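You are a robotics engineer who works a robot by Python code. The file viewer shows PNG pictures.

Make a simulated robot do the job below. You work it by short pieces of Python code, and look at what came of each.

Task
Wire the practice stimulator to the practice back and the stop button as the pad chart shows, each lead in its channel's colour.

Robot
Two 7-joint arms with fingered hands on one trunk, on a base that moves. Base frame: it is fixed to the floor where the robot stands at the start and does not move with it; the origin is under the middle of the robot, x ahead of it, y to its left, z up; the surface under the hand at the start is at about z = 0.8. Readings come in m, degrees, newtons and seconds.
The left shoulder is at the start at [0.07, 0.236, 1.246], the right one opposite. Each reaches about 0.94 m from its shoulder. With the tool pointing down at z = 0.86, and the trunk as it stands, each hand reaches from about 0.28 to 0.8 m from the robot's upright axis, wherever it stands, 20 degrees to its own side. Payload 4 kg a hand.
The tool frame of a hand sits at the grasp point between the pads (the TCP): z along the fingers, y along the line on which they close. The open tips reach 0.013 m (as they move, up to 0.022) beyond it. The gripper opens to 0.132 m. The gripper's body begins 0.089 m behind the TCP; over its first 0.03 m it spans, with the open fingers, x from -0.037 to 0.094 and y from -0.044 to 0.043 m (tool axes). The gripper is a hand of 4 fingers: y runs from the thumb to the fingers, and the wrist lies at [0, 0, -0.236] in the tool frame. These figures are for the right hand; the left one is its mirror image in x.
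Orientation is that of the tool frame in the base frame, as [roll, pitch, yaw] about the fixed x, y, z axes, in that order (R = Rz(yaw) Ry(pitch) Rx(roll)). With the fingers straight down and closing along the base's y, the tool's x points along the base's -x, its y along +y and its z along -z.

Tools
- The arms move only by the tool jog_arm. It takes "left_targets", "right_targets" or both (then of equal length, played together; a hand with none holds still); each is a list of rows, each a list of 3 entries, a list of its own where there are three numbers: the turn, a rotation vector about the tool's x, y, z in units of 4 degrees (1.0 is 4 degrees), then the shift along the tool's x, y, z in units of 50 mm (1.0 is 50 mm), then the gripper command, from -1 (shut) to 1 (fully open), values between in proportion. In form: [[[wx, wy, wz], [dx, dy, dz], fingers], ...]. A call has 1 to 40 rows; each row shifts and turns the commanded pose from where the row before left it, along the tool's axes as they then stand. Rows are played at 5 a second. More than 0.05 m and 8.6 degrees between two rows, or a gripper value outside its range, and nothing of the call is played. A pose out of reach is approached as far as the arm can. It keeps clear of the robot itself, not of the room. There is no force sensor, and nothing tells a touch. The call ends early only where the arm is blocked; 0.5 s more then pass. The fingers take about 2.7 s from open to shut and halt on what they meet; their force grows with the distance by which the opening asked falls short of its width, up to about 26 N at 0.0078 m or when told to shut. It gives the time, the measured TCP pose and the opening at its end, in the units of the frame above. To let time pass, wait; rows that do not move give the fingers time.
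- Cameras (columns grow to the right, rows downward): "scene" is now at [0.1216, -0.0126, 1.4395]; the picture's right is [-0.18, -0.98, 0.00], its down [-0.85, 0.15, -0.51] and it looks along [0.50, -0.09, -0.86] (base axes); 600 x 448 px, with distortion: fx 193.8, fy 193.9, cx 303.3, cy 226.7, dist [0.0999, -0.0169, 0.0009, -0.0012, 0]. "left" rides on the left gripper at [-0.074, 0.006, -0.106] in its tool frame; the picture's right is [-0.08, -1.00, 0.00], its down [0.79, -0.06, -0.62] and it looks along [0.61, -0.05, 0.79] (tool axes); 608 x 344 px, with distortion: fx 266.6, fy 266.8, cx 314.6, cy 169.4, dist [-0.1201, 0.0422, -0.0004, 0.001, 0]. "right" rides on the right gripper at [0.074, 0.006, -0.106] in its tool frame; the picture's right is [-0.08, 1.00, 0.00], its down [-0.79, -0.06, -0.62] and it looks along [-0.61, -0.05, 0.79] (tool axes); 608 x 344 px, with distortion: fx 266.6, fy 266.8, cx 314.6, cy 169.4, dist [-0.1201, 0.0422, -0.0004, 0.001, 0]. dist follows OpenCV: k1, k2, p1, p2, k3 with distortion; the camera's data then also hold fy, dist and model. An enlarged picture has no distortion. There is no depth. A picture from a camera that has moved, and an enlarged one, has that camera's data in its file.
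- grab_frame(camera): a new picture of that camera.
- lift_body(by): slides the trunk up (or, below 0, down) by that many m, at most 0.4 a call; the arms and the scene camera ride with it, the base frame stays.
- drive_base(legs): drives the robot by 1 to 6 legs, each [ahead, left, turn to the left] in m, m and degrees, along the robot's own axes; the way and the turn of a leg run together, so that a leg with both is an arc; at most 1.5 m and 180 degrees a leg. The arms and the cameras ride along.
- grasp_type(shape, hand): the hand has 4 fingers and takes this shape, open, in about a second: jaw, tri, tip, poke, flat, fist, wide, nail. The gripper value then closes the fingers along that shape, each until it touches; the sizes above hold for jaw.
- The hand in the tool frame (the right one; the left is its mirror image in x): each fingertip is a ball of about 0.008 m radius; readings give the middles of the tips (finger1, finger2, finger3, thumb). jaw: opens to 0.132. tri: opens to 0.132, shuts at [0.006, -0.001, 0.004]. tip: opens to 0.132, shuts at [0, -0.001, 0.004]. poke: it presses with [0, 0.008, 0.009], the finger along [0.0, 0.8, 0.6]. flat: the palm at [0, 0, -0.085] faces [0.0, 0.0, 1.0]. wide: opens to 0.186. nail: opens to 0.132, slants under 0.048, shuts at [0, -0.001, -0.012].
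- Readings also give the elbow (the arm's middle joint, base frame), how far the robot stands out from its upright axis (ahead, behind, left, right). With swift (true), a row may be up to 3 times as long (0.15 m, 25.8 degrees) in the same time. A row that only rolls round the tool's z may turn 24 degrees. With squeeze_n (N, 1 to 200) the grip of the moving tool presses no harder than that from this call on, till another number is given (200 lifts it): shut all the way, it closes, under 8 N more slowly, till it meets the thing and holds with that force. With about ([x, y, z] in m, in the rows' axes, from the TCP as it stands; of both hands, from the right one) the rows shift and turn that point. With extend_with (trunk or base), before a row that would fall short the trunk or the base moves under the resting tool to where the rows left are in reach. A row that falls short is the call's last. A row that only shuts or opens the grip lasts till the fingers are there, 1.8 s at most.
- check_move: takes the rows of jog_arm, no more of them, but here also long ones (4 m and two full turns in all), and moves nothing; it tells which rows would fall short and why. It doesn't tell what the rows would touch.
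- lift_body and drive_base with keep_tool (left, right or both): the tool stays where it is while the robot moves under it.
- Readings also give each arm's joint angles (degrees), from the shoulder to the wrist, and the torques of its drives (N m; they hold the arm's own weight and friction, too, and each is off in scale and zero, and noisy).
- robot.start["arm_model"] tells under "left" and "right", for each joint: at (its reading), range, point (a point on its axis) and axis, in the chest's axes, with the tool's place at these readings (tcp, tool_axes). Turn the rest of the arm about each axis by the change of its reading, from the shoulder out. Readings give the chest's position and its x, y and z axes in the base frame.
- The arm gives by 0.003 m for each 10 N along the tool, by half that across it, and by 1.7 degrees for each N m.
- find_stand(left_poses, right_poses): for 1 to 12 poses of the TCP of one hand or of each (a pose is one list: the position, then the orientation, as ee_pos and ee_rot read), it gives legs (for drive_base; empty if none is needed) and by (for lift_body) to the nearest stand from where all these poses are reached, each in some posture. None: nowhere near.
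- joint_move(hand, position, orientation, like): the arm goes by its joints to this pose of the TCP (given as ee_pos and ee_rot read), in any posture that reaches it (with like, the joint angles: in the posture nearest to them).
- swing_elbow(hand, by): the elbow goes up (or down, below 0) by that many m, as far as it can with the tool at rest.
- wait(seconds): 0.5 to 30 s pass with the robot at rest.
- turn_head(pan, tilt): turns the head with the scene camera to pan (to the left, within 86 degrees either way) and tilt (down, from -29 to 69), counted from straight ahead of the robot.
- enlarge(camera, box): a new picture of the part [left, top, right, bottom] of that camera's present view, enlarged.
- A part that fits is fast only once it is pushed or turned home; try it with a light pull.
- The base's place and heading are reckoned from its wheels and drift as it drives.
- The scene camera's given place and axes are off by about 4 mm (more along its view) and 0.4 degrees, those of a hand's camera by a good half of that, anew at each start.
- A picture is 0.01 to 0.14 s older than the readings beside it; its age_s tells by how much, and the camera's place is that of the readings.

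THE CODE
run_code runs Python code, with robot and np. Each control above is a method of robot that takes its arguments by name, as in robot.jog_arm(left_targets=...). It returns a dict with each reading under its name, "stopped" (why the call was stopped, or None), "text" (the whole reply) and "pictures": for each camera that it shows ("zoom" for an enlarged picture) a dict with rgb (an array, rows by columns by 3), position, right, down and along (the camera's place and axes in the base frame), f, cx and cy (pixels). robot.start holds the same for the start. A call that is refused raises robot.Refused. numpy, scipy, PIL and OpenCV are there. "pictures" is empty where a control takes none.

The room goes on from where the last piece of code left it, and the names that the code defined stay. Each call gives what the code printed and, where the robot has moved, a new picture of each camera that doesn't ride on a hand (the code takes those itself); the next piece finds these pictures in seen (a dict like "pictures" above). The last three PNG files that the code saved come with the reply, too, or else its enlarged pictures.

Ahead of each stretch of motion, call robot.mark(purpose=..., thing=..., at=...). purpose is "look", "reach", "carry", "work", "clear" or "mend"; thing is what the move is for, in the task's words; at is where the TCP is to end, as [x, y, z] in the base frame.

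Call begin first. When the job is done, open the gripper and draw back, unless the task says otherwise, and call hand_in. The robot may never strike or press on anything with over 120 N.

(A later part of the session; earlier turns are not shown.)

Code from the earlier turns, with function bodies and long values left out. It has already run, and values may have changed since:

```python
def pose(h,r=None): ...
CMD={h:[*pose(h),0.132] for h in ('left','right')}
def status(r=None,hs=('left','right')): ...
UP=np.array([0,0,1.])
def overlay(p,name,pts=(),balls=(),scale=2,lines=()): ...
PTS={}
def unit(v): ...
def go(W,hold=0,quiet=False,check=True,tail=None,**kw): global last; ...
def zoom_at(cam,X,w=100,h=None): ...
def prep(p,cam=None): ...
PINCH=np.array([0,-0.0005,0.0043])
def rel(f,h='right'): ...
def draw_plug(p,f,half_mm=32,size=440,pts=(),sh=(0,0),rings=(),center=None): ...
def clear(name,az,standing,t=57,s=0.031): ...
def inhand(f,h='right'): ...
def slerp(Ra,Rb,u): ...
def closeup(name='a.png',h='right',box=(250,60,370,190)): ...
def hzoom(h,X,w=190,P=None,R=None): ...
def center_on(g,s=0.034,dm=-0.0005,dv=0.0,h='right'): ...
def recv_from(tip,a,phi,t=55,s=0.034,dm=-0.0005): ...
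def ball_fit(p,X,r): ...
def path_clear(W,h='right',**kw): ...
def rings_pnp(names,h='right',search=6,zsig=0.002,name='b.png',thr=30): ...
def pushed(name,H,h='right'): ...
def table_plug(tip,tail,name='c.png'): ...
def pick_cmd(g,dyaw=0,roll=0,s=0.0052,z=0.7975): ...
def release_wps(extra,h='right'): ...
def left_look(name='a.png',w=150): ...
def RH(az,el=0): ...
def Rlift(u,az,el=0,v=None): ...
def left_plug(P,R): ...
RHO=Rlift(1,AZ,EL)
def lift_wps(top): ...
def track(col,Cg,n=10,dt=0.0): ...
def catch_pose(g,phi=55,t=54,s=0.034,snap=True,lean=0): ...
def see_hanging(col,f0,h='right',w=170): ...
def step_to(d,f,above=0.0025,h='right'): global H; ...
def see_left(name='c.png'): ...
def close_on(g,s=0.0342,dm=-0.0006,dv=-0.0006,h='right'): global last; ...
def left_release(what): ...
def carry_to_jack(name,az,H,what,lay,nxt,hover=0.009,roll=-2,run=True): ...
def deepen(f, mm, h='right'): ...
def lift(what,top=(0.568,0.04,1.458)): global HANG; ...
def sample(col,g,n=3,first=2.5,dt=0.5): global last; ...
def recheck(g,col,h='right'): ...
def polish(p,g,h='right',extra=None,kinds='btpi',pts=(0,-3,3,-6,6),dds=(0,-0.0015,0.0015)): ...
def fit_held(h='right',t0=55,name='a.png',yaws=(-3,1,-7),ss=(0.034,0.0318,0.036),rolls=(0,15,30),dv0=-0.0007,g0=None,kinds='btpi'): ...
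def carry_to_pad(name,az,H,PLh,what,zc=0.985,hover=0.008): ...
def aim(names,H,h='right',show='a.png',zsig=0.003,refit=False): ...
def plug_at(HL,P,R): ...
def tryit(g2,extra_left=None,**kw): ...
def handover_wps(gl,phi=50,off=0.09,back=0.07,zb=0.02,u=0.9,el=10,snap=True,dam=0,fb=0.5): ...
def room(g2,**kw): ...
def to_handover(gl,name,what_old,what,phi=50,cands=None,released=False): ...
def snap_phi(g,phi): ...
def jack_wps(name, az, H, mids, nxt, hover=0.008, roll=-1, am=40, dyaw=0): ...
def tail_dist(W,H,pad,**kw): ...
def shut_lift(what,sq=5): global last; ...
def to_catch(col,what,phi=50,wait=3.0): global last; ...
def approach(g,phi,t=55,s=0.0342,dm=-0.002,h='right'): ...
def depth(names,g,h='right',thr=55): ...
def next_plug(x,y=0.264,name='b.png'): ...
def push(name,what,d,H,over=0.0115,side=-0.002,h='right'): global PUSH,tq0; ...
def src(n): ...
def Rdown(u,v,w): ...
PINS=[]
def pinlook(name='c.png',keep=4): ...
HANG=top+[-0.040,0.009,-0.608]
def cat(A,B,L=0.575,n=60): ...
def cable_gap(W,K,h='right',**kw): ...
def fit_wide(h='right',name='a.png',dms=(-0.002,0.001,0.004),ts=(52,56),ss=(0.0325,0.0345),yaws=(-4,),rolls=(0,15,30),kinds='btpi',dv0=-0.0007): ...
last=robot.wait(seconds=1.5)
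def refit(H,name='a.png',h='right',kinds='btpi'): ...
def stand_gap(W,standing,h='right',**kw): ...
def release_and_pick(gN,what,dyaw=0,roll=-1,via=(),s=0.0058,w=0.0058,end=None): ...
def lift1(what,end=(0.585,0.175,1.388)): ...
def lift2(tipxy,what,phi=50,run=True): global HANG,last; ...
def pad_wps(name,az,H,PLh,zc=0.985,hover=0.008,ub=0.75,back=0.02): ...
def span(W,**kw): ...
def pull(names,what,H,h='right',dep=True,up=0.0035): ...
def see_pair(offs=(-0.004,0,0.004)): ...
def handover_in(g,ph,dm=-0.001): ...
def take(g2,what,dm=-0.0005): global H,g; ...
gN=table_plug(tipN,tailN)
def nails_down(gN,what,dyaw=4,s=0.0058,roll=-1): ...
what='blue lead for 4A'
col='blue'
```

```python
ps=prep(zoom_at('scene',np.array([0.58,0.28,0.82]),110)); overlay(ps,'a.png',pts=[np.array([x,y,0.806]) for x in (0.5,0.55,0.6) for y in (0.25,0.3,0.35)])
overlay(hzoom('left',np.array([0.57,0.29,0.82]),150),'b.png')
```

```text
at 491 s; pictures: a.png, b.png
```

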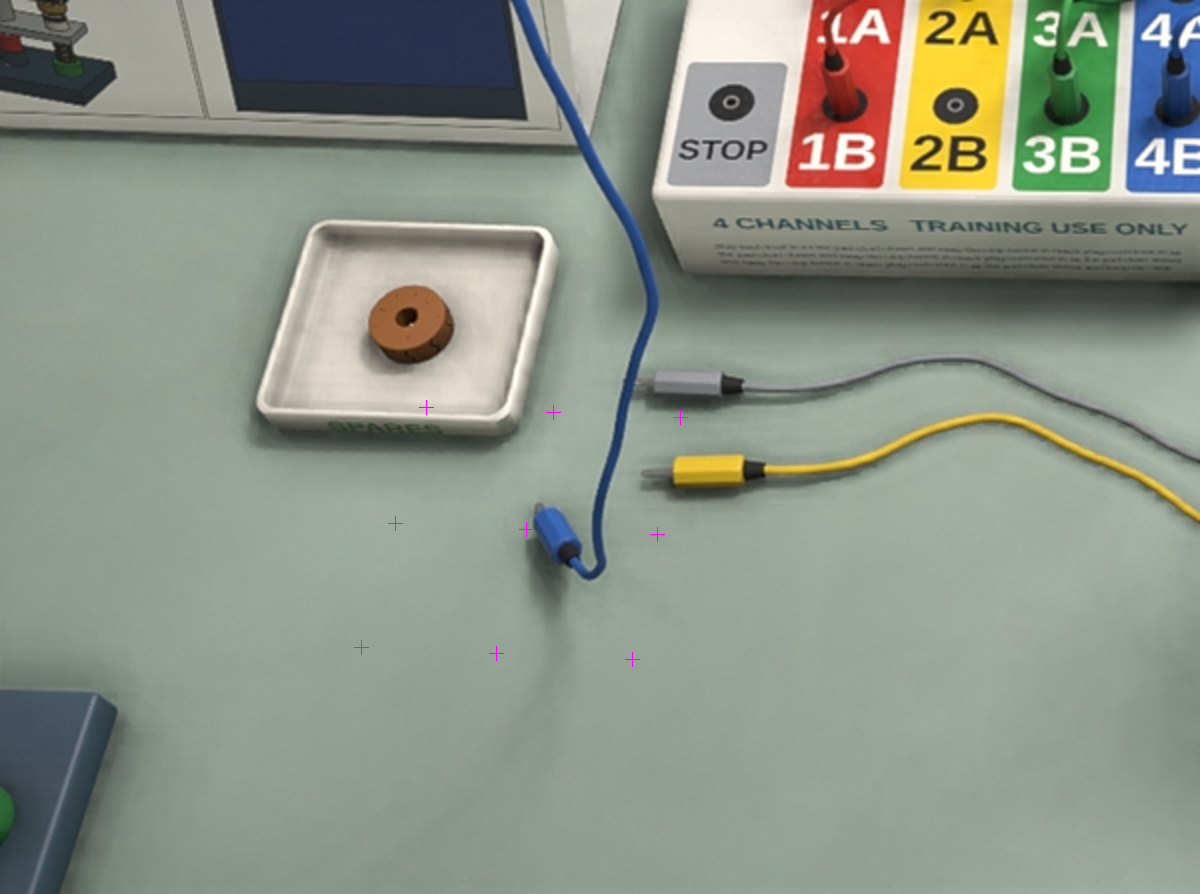

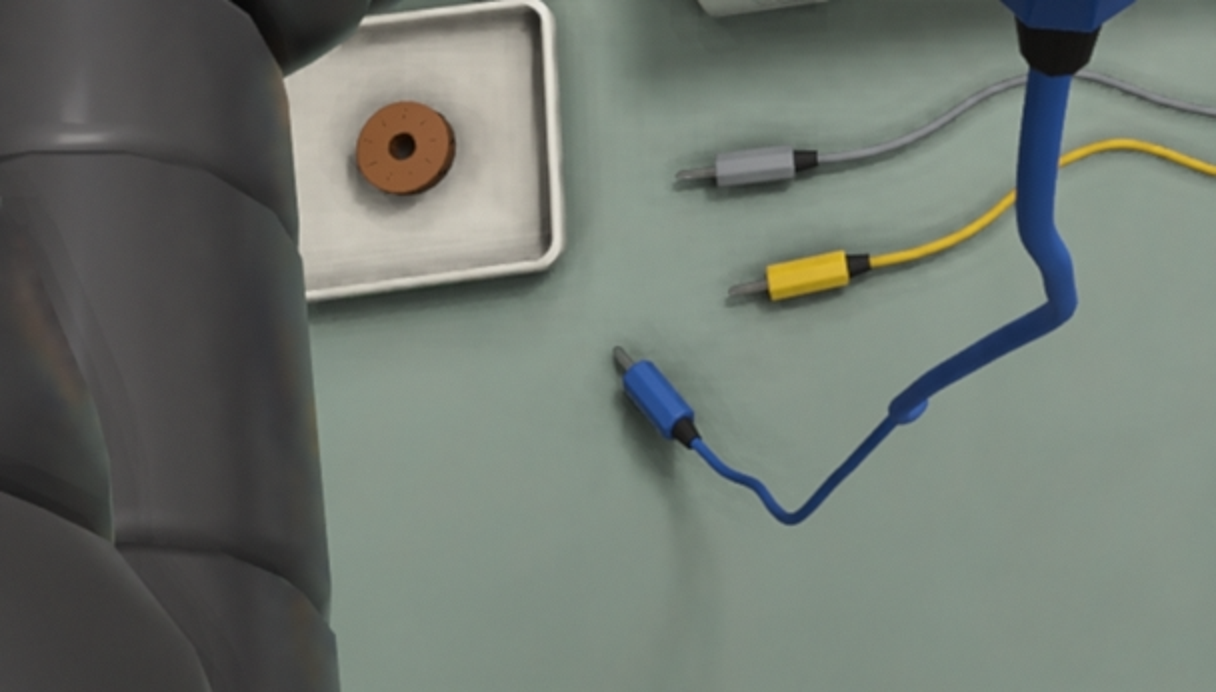

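```python
end=np.array([0.568,0.02,1.412])
robot.mark(purpose='carry',thing=what,at=end.tolist())
go({'left':[(np.array([0.572,0.10,1.398]),RHO,0),(end,RHO,0)]},vmax=0.018,quiet=True); pinlook()
ps=prep(zoom_at('scene',np.array([0.56,0.09,0.806]),120)); overlay(ps,'a.png',pts=[np.array([0.53,0.05,0.806])])
```

```text
left tips [[0.4, 6.0, -10.4], [-0.1, -8.6, -13.3]]
at 494 s; pictures: scene, c.png, a.png
```

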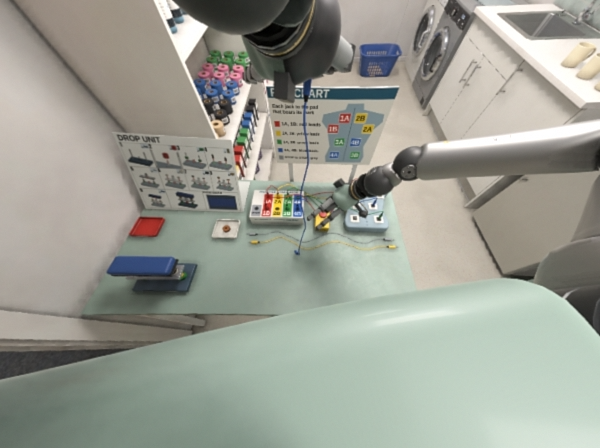

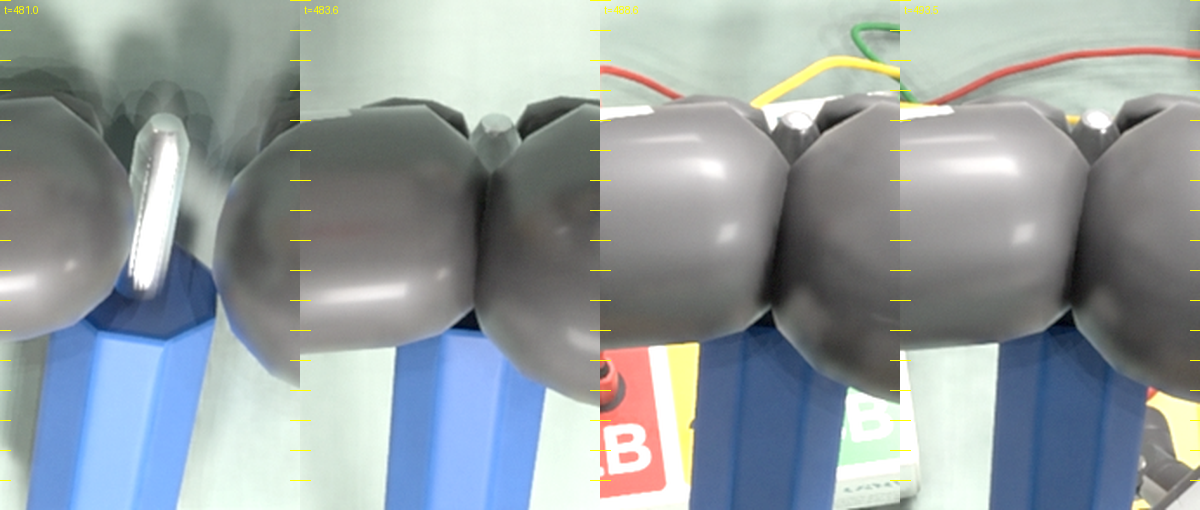

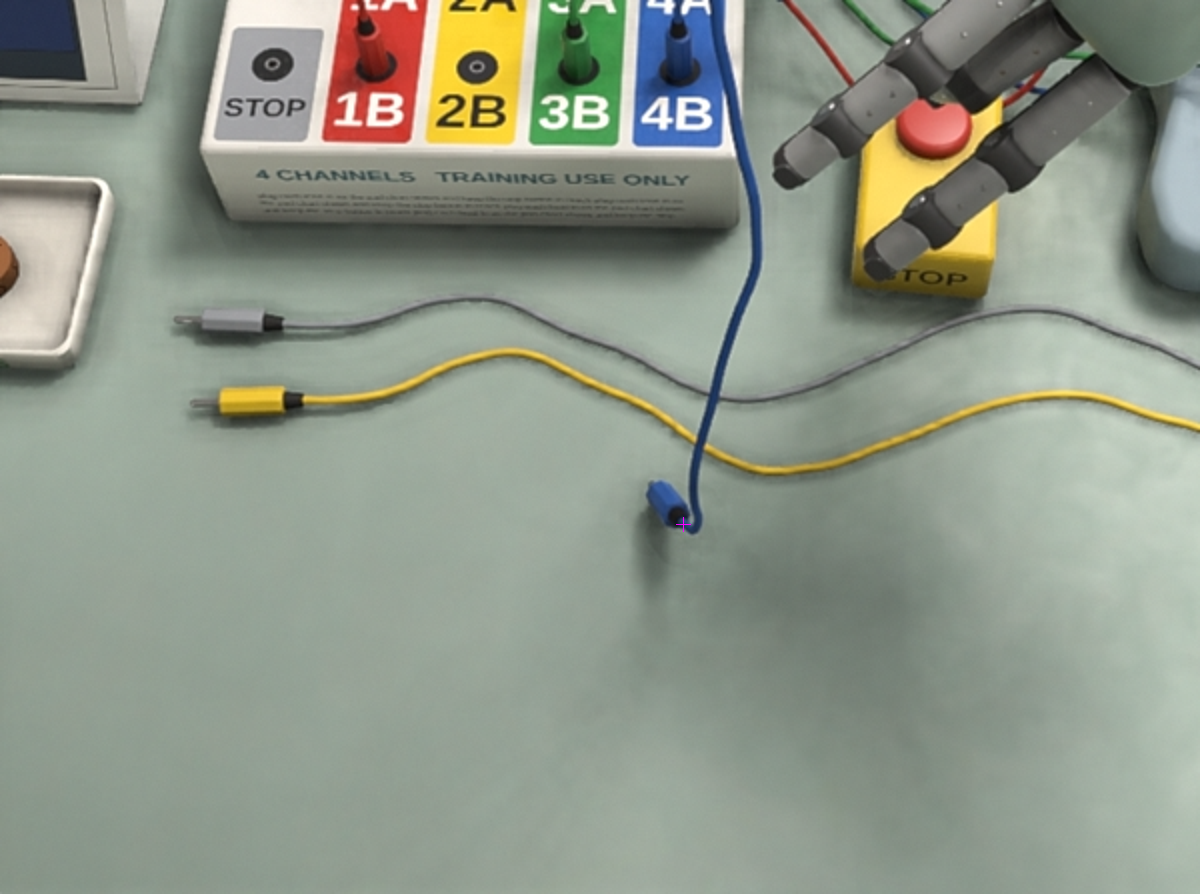

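```python
def lift2(tipxy,what,phi=50,ztop=1.458):
    global HANG,last
    top=np.array([tipxy[0]+0.042,tipxy[1]-0.005,ztop]); a=CMD['left'][0].copy(); HANG=top+[-0.040,0.009,-0.608]
    Pr,Rr,m_=recv_from(HANG-UP*0.02675,-UP,phi,54.5,0.036); Pc,Rc,wc=CMD['right']
    lw=[(np.r_[a[:2]+(top-a)[:2]*u,a[2]+(ztop-a[2])*z],RHO,0) for u,z in ((0.5,0.08),(0.9,0.25),(1.0,0.48),(1.0,0.68),(1.0,0.85),(1.0,1.0))]
    Pm=np.array([Pr[0]+0.005,Pr[1]-0.125,0.925]); Pe=Pr-m_*0.045; Pn=Pe-m_*0.03+UP*0.015
    rw=[(Pc+(Pm-Pc)*0.55+[0,-0.02,0],slerp(Rc,Rr,0.5),wc),(Pm,Rr,wc),(Pm+(Pn-Pm)*0.55,Rr,wc),(Pn,Rr,wc),(Pn+(Pe-Pn)*0.65,Rr,wc),(Pe,Rr,wc)]
    W={'left':lw,'right':rw}; K=HANG+np.outer(np.linspace(-0.03,0.3,34),UP); print('gap to hanging cable',min(cable_gap(W,K,vmax=0.025)))
    robot.mark(purpose='reach',thing=what,at=Pe.tolist())
    go(W,vmax=0.025,quiet=True); pinlook(); print(last['t'],last['left_joint angles'])
    g=dict(C=HANG.copy(),a=-UP); S=sample(col,g,n=3,first=0.5,dt=0.5); print(); return S
S=lift2((0.535,0.05),'hanging plug of the blue lead')
g=see_hanging(col,dict(C=HANG.copy(),a=-UP))
```

```text
gap to hanging cable 39
left tips [[0.4, 6.0, -10.4], [-0.1, -8.6, -13.3]]
497.6 [155.1, 20.1, -94.5, 121.7, -65.8, 2.7, -89.6]
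498.1 [ 2.4 -0.8]; 498.6 [ 2.1 -1.4]; 499.1 [ 2.2 -1.2]; 
blobs [0.5382 0.0534 0.8497] [np.float64(0.0011679375075605092), np.float64(0.0011679375075605608)]
148 ['180/238', '37/37'] [[-0.0, 0.0], [-1.5, 0.6]] tip [0.5427 0.0503 0.8238] a [ 0.093 -0.136 -0.986] {'s': 34.4, 'dm': -46.1, 'dv': -1.5, 't': 50.9, 'yaw': -9.3}
at 499 s; pictures: scene, c.png, a.png
```

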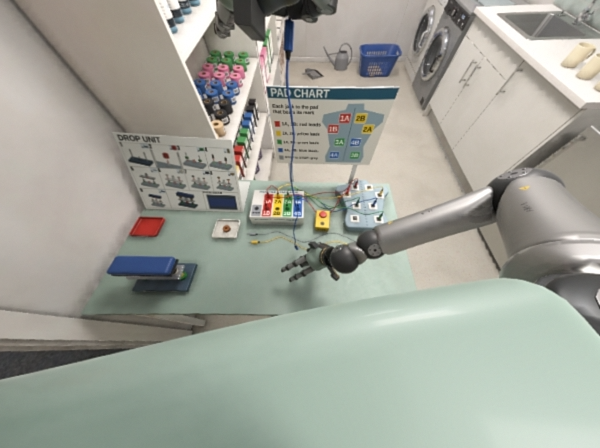

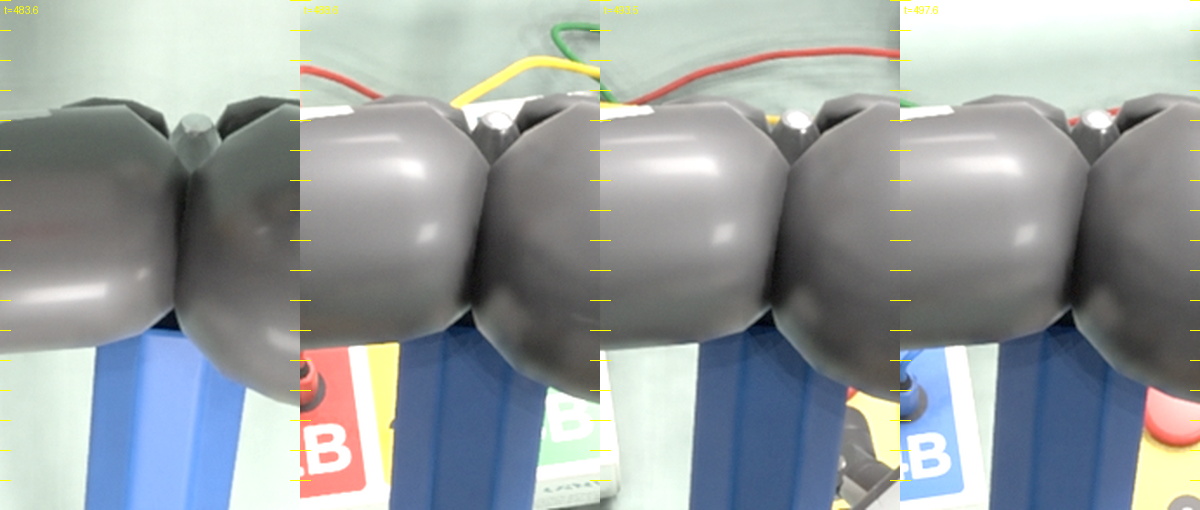

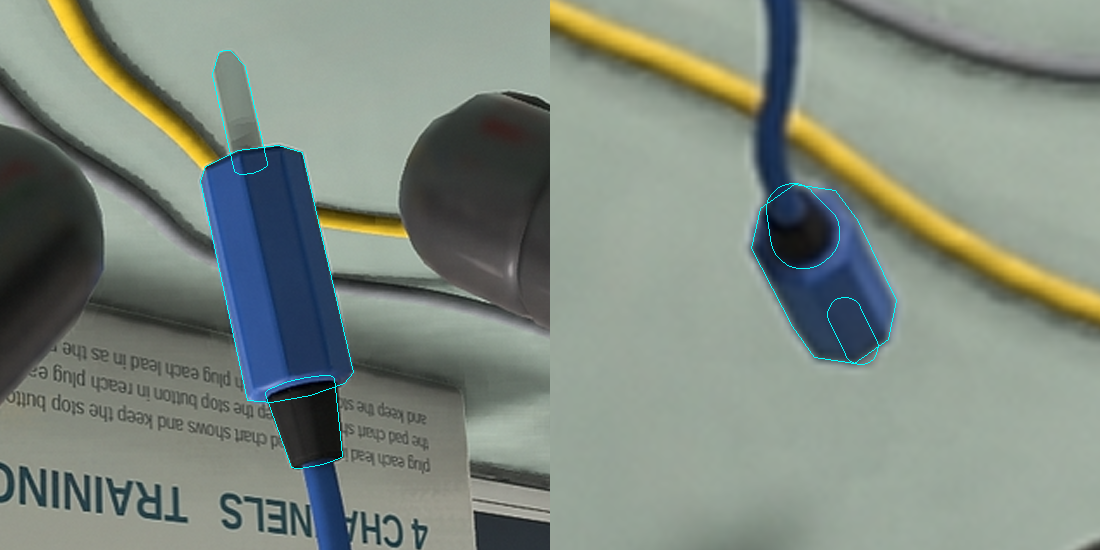

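```python
robot.mark(purpose='reach',thing='hanging plug of the blue lead',at=(g['tip']-g['a']*0.034).tolist())
approach(g,50,t=55,dm=-0.0003); g1=recheck(g,col)
```

```text
phi 36.5
114 b95/98 t36/37 p28/52 i16/40  moved [-0.2 -0.6 -2.1] {'s': 35.7, 'dm': -0.6, 'dv': 0.5, 't': 53.2, 'yaw': -0.6}
at 500 s; pictures: scene, b.png
```

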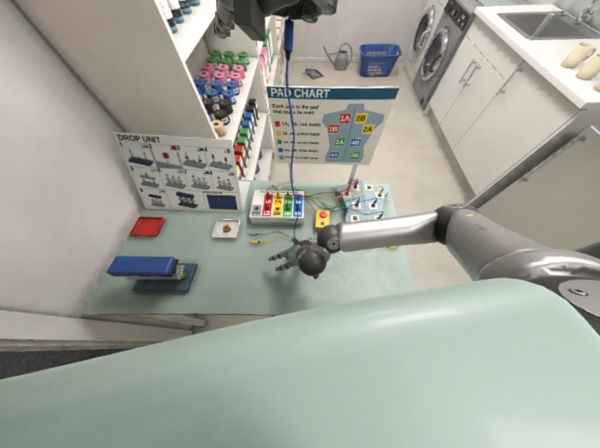

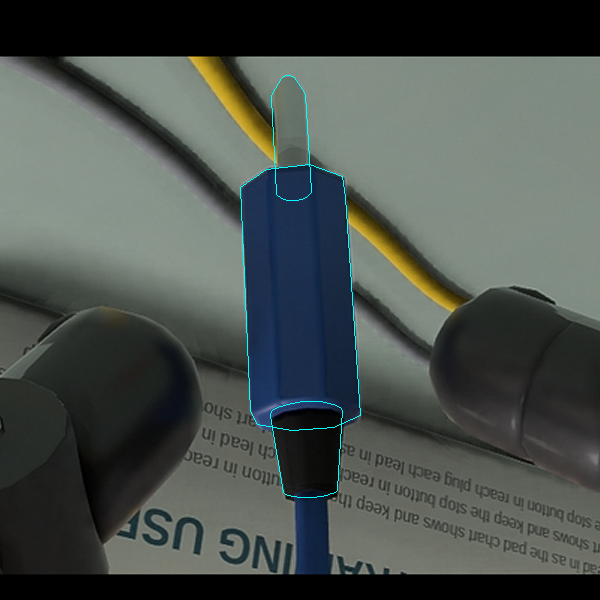

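```python
def fit_any(name='a.png'):
    gs=[fit_wide(dms=(-0.002,0.0,0.002),yaws=(-3,),dv0=0.0002,ts=(52,56),ss=(0.033,0.0345),name=None),fit_wide(dms=(0.0,0.0025),yaws=(-2,),dv0=-0.0018,ts=(53,57),ss=(0.033,0.0345),name=None)]
    g=max(gs,key=lambda g:g['score']); P,R=pose('right'); p=hzoom('right',P+R@PINCH+R@np.array([0.57,0,0.82])*0.010,200); draw_plug(p,g,size=700,half_mm=28).save(name); return g
close_on(g1,dm=0.0008,dv=-0.0003); g=fit_any(); H=inhand(g)
standing=['P1A','P3A','P2A','P4B','P3B','P1B']
for az in (20,30,40,50,65,80,95): print(az,np.round(clear('P4A',az,standing,t=55,s=0.034)))
overlay(prep(zoom_at('scene',np.array([0.76,-0.1,0.85]),130)),'b.png',pts=[PTS['P4A']])
```

```text
shift [ 1.7 -0.  -1.4]
t 502.4 w 0.0072
[(25, 59.6), (24, 58.6), (24, 57.3), (23, 56.2)] b17/21 t7/9 p18/23 i8/9  {'s': 32.8, 'dm': -0.2, 'dv': 0.3, 't': 59.6, 'yaw': -4.1}
[(50, 43.8), (50, 44.5), (49, 46.3), (49, 44.5)] b10/22 t21/30 p44/45 i33/36  {'s': 33.6, 'dm': -5.1, 'dv': -2.1, 't': 43.8, 'yaw': -1.5}
20 [32. 27. 34.]
30 [38. 31. 49.]
40 [41. 33. 63.]
50 [39. 32. 70.]
65 [39. 33. 71.]
80 [43. 39. 71.]
95 [28. 50. 72.]
at 505 s; pictures: scene, a.png, b.png
```

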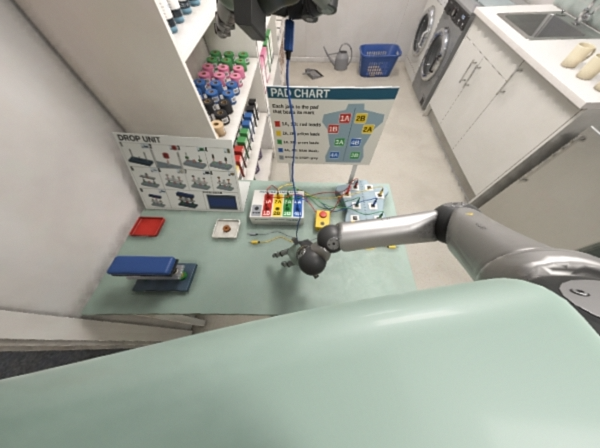

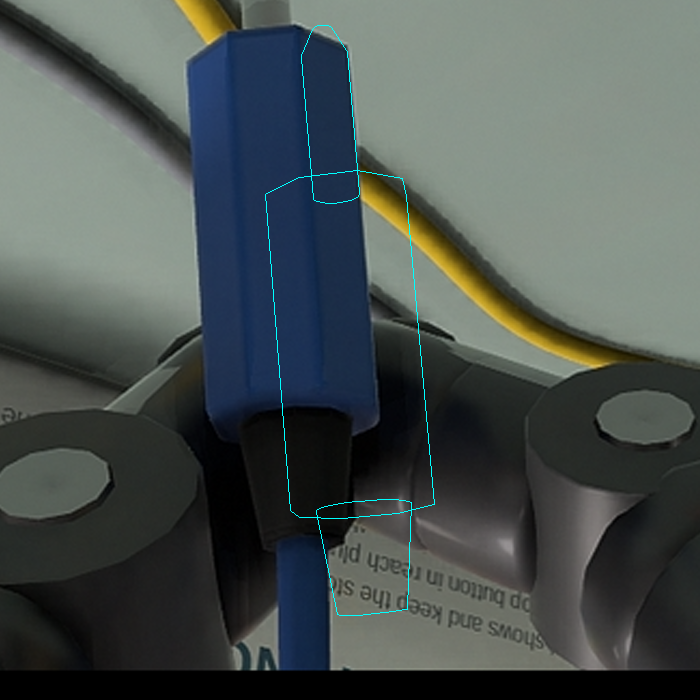

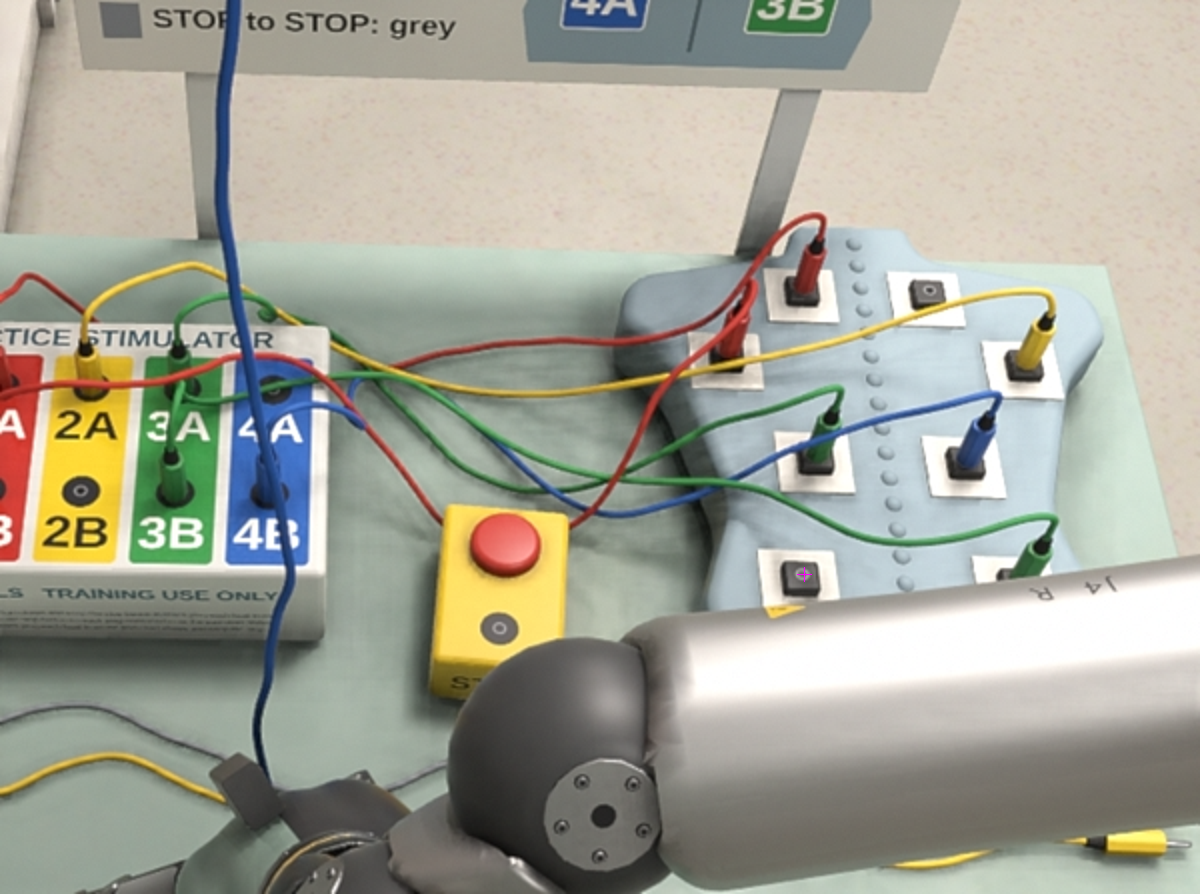

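```python
status(hs=['right']); pinlook()
P,R=pose('right'); m=unit(np.cross(g1['a'],R[:,1]))
gq=see_hanging(col,dict(C=g1['C']-m*0.016,a=g1['a'])); print('moved',((gq['C']-g1['C'])*1000).round(1))
```

```text
t 502.4 stopped None chest [0.105, 0.0009, 1.3512]
right [0.5385 0.0535 0.8583] err mm [ 2.8 -0.4 -0.5] deg [ 0.2  0.2 -0.3] w 0.0072 q [48.5, 33.1, -93.3, 117.4, -41.8, -73.4, 19.8]
    tips [[22.7, 93.8, -4.8], [0.5, 3.7, 2.2], [-23.4, 94.1, -5.0], [-0.3, -8.4, 0.1]] tq [13.71, -0.84, 4.74, 3.5, 0.86, -0.36, 0.21]
left tips [[0.4, 6.0, -10.4], [-0.1, -8.6, -13.3]]
blobs [0.7073 0.0851 0.7727] [np.float64(0.043541648079875664), np.float64(0.04354164807987564)]
17 ['15/21', '27/31'] [[-0.0, 0.0], [-0.2, 0.2]] tip [0.7138 0.0675 0.7499] a [ 0.205 -0.481 -0.852] {'s': 118.4, 'dm': -160.9, 'dv': 33.2, 't': 43.8, 'yaw': -21.3}
moved [168.3  27.  -75.4]
at 505 s; pictures: c.png, a.png
```

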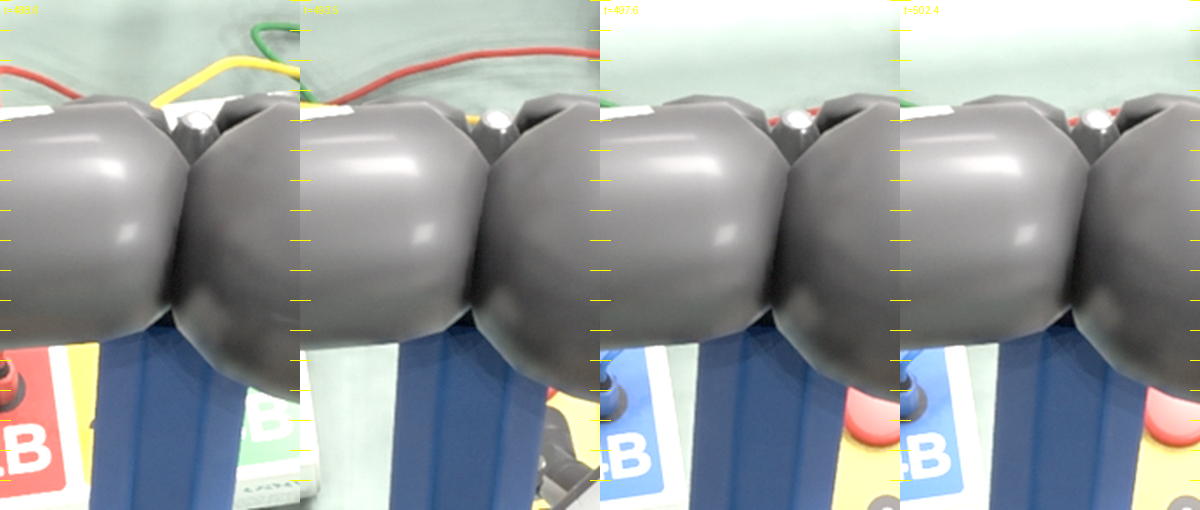

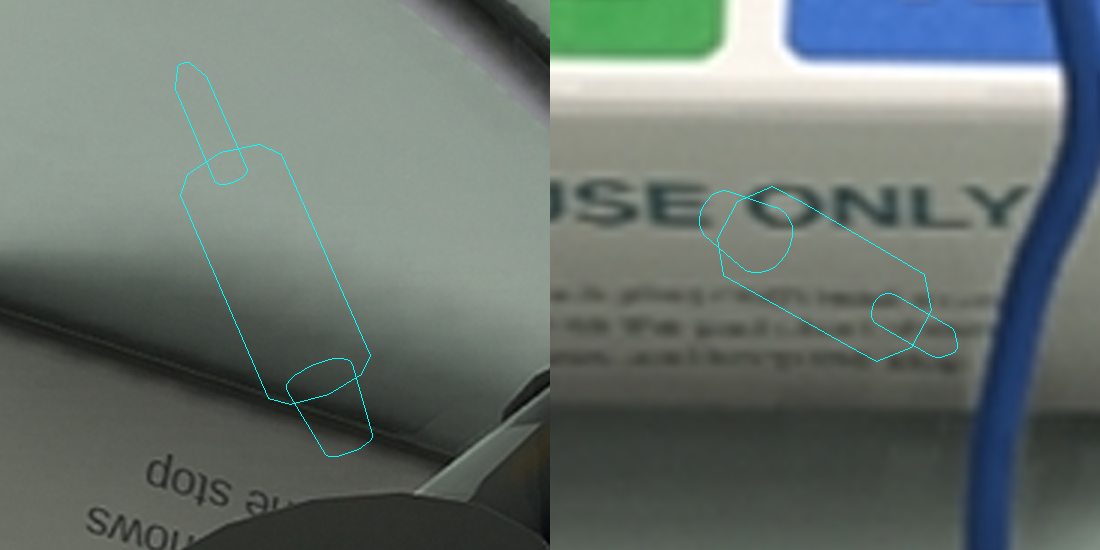

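```python
Pc,Rc,_=CMD['right']
robot.mark(purpose='mend',thing='hanging plug of the blue lead',at=Pc.tolist())
go({'right':[(Pc,Rc,0.024)]},nmin=1,quiet=True)
S=sample(col,g1,n=3,first=1.5,dt=0.5); print()
g1=recheck(g1,col)
```

```text
507.5 [-7.5 -8.1]; 508.0 [-7.6 -8.1]; 508.5 [-7.5 -8.1]; 
107 b95/95 t34/36 p11/29 i29/41  moved [-5.5 -6.8 -0. ] {'s': 34.6, 'dm': 9.3, 'dv': 0.8, 't': 51.4, 'yaw': -1.3}
at 508 s; pictures: scene, b.png
```

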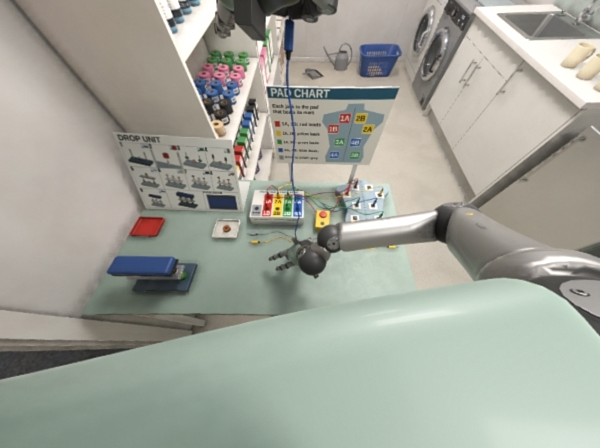

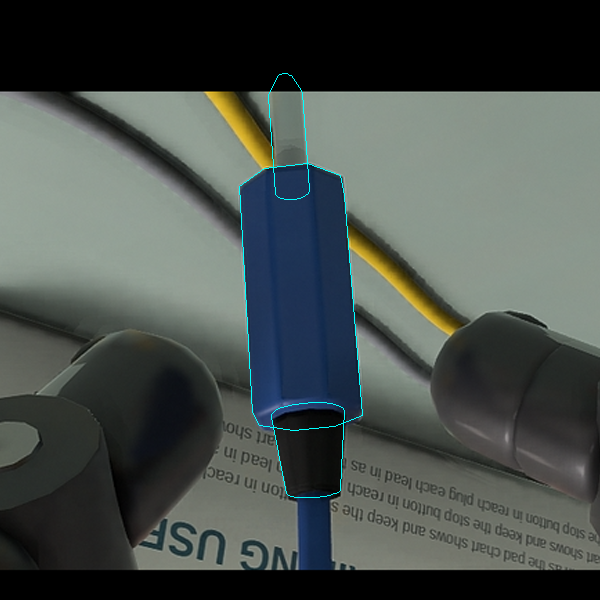

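```python
d=center_on(g1,s=0.0342,dm=-0.001,dv=-0.0003); Pc,Rc,w=CMD['right']; print((d*1000).round(1))
robot.mark(purpose='mend',thing='hanging plug of the blue lead',at=(Pc+d).tolist())
go({'right':[(Pc+d,Rc,w)]},vmax=0.006,quiet=True)
g1=recheck(g1,col)
p=hzoom('right',g1['C'],190); ex=lambda C,F:np.cross(F[:,2],g1['a'])/0.08
o=polish(p,g1,'right',ex,'btpi')
for x in o[:10:2]: print(round(x['score']),end=' '); rel(x)
draw_plug(p,o[0],size=800,half_mm=27).save('a.png')
```

```text
[-7.6 -7.   0.5]
120 b96/100 t33/36 p34/52 i6/22  moved [-0.7  0.5  0.8] {'s': 33.7, 'dm': 0.4, 'dv': -0.6, 't': 52.5, 'yaw': -1.4}
123 {'s': 33.7, 'dm': 0.3, 'dv': -0.6, 't': 52.7, 'yaw': -1.4}
123 {'s': 33.7, 'dm': 0.3, 'dv': -0.6, 't': 52.7, 'yaw': -1.4}
122 {'s': 33.6, 'dm': 0.4, 'dv': -0.6, 't': 52.7, 'yaw': -1.4}
122 {'s': 33.6, 'dm': 0.4, 'dv': -0.6, 't': 52.7, 'yaw': -1.4}
122 {'s': 33.6, 'dm': 0.4, 'dv': -0.6, 't': 52.7, 'yaw': -1.4}
at 509 s; pictures: scene, b.png, a.png
```

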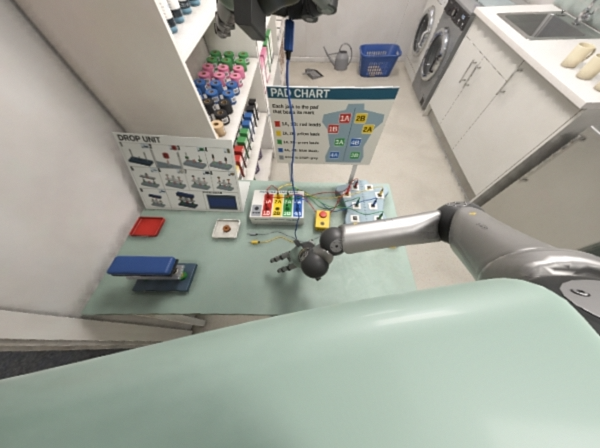

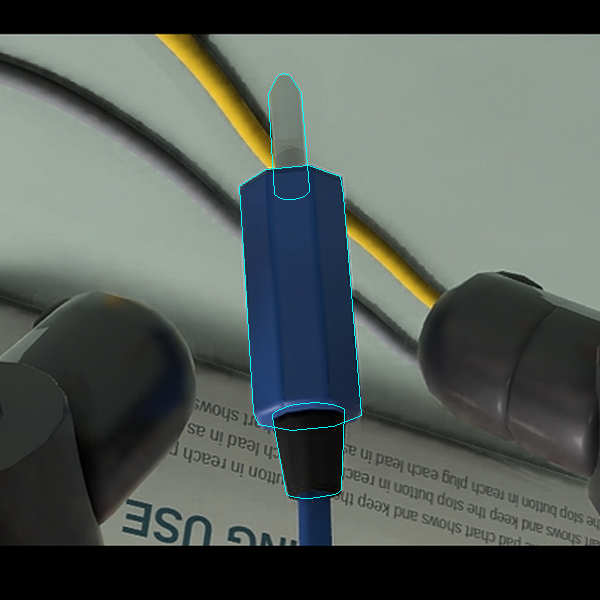

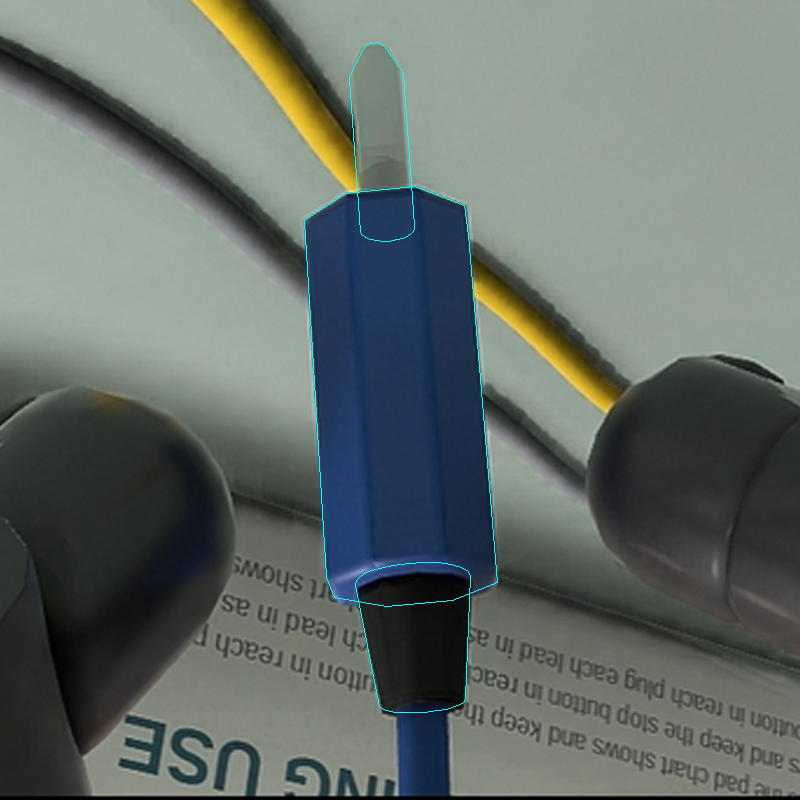

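```python
close_on(o[0],s=0.034,dm=-0.0007,dv=-0.0006); g=fit_any(); H=inhand(g); print(last['right_fingertips'])
```

```text
shift [-0.8 -0.6  0.3]
t 511.1 w 0.0092
[(103, 52.3), (103, 52.4), (103, 52.3), (103, 52.3)] b79/92 t37/37 p33/52 i16/19  {'s': 32.4, 'dm': 2.3, 'dv': -0.7, 't': 52.3, 'yaw': -3.9}
[(101, 52.4), (101, 52.3), (101, 52.3), (101, 52.3)] b73/87 t37/37 p34/53 i15/19  {'s': 32.4, 'dm': 2.3, 'dv': -0.7, 't': 52.4, 'yaw': -3.9}
[[0.0227, 0.0927, -0.0038], [0.0002, 0.011, 0.0042], [-0.023, 0.0932, -0.0051], [-0.0007, -0.0124, 0.0018]]
at 511 s; pictures: scene, a.png
```

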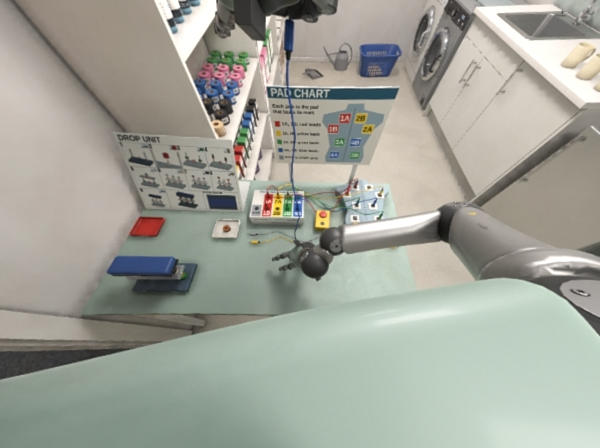

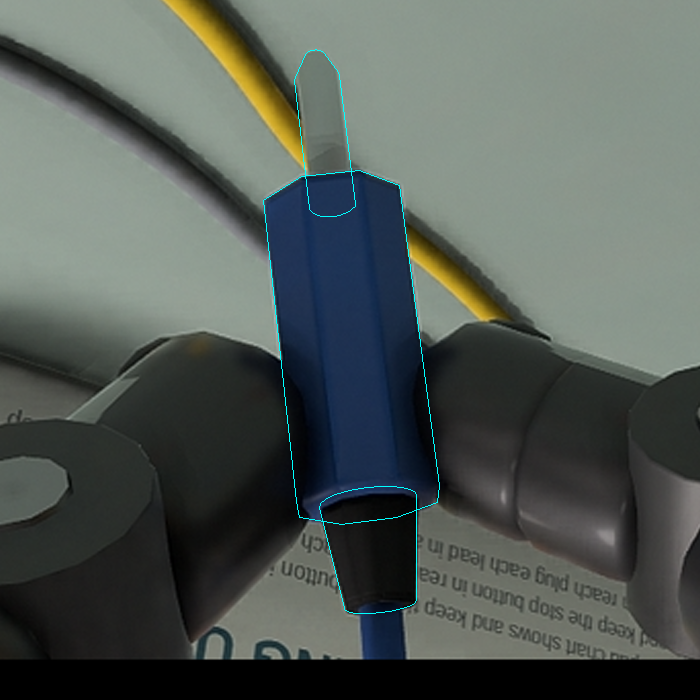

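```python
what='blue plug to pad 4A'
W=pad_wps('P4A',38,H,(0.655,0.05,1.22),zc=0.96,ub=0.8,back=0.01)
path_clear(W,vmax=0.035); stand_gap(W,standing,vmax=0.035); span(W,vmax=0.035)
robot.mark(purpose='carry',thing=what,at=W['right'][-1][0].tolist()); go(W,vmax=0.035,quiet=True)
g=refit(H,name=None); H=inhand(g)
NB=['P4A','PSTOP','P2B']; Xj,d,f=aim(NB,H); closeup('c.png')
```

```text
max x 0.724 min z 0.842 hands gap 200 rows 14
gap to standing plugs and their cable bows [283, 272, 260, 245, 223, 197, 171, 145, 121, 99, 69, 49, 42, 40]
span [0.527 0.476 0.431 0.4   0.339 0.374]
96 b72/85 t36/37 p28/36 i33/40  {'s': 33.2, 'dm': 1.7, 'dv': -0.7, 't': 51.8, 'yaw': -4.0}
P4A 84 [1. 0. 0.]; PSTOP 90 [0.6 2.3 0. ]; P2B 23 [-16.7   1.    0. ]; 
 offset mm [-0.5 -1.8  1.6] +- [0.5 0.6 0.5] yaw -0.08 rms 0.24
tip->ring mm [-3.7 -1.9 -4.4] tilt 0.3
at 515 s; pictures: scene, b.png, a.png, c.png
```

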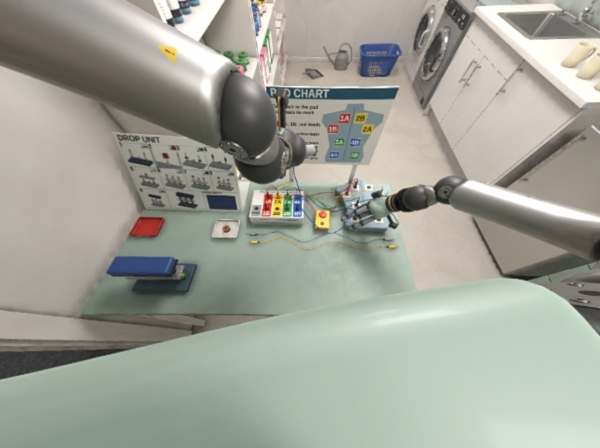

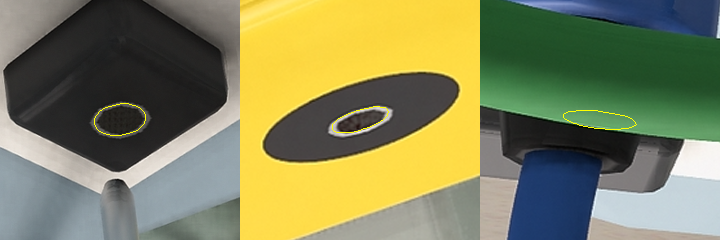

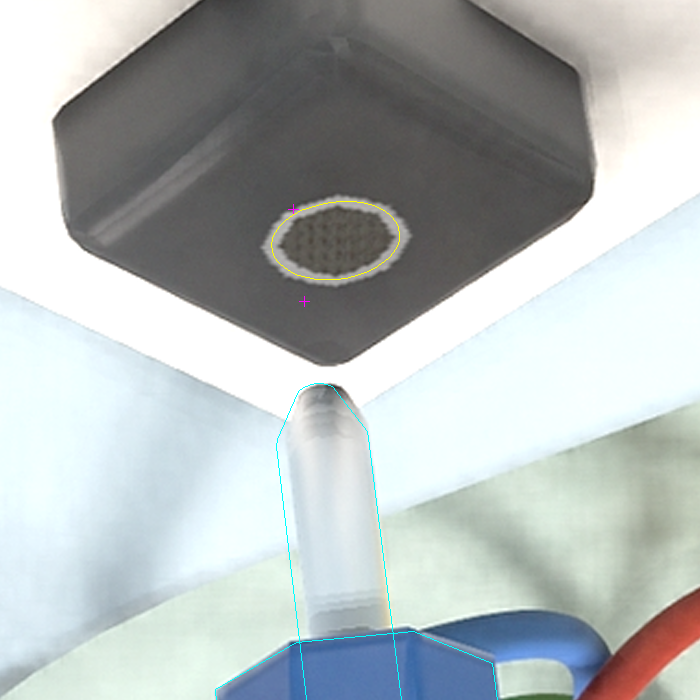

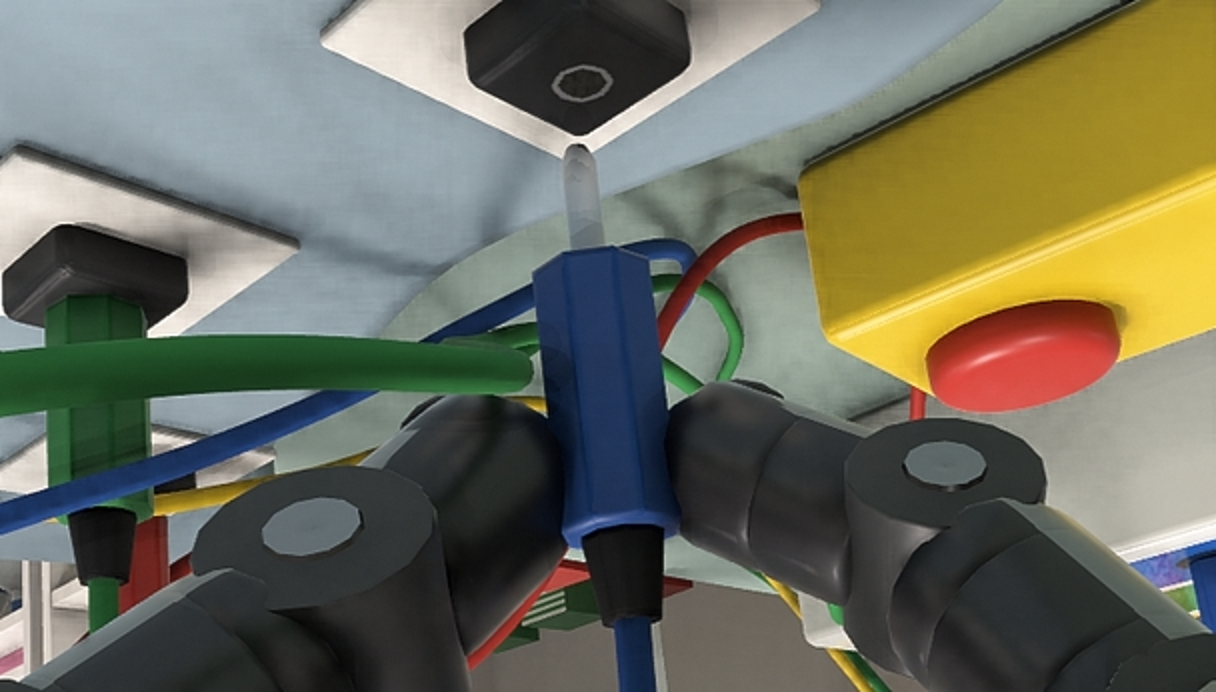

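```python
NB=['P4A','PSTOP']
step_to(Xj-f['tip'],f,above=0.0025)
Xj,d,f=aim(NB,H)
```

```text
P4A 87 [-0.9 -0.9  0. ]; PSTOP 90 [-1.5  1.5  0. ]; 
 offset mm [-2.6 -2.9  1.7] +- [0.5 0.6 0.5] yaw -0.04 rms 0.22
tip->ring mm [-0.5 -1.1 -2.1] tilt 0.4
at 516 s; pictures: scene, b.png, a.png
```

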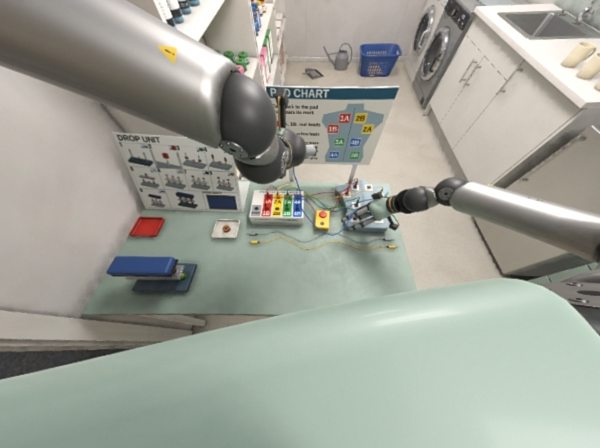

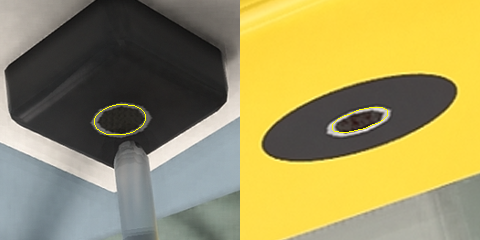

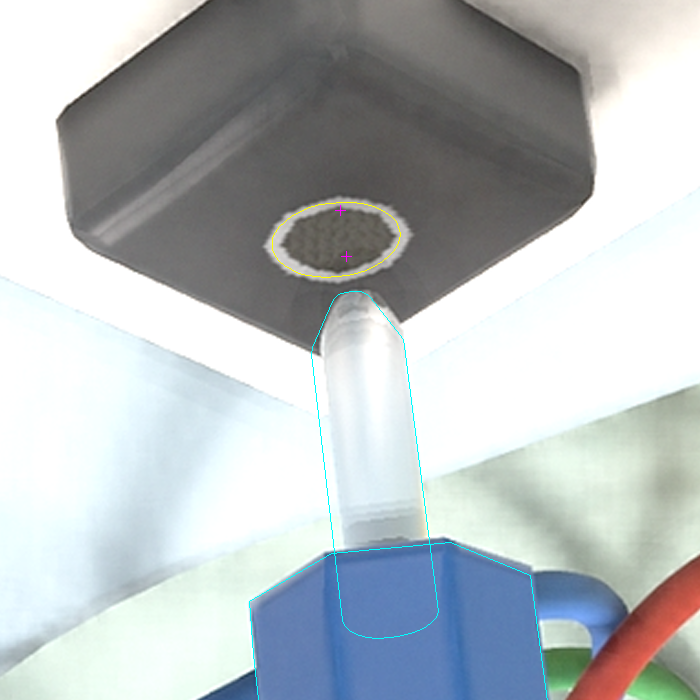

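```python
what='blue plug in pad 4A'; f=deepen(f,-1.2); d=Xj-f['tip']; print((d*1000).round(1))
g=push('P4A',what,d,H,side=-0.002); depth(NB,g); closeup('c.png')
```

```text
[ 0.1 -0.3 -2.8]
t 518.3 err [0.7 1.6 0.2] force [-0.1  0.5 -2.7] w 0.0003
15 b27/36 t6/10 p0/0 i6/8  [ 0.003  0.004 -1.   ] {'s': 32.9, 'dm': -0.4, 'dv': -1.9, 't': 52.3, 'yaw': -4.0}
gap under the body mm -9.8 rings 1 rms 0.15
at 520 s; pictures: scene, a.png, b.png, c.png
```

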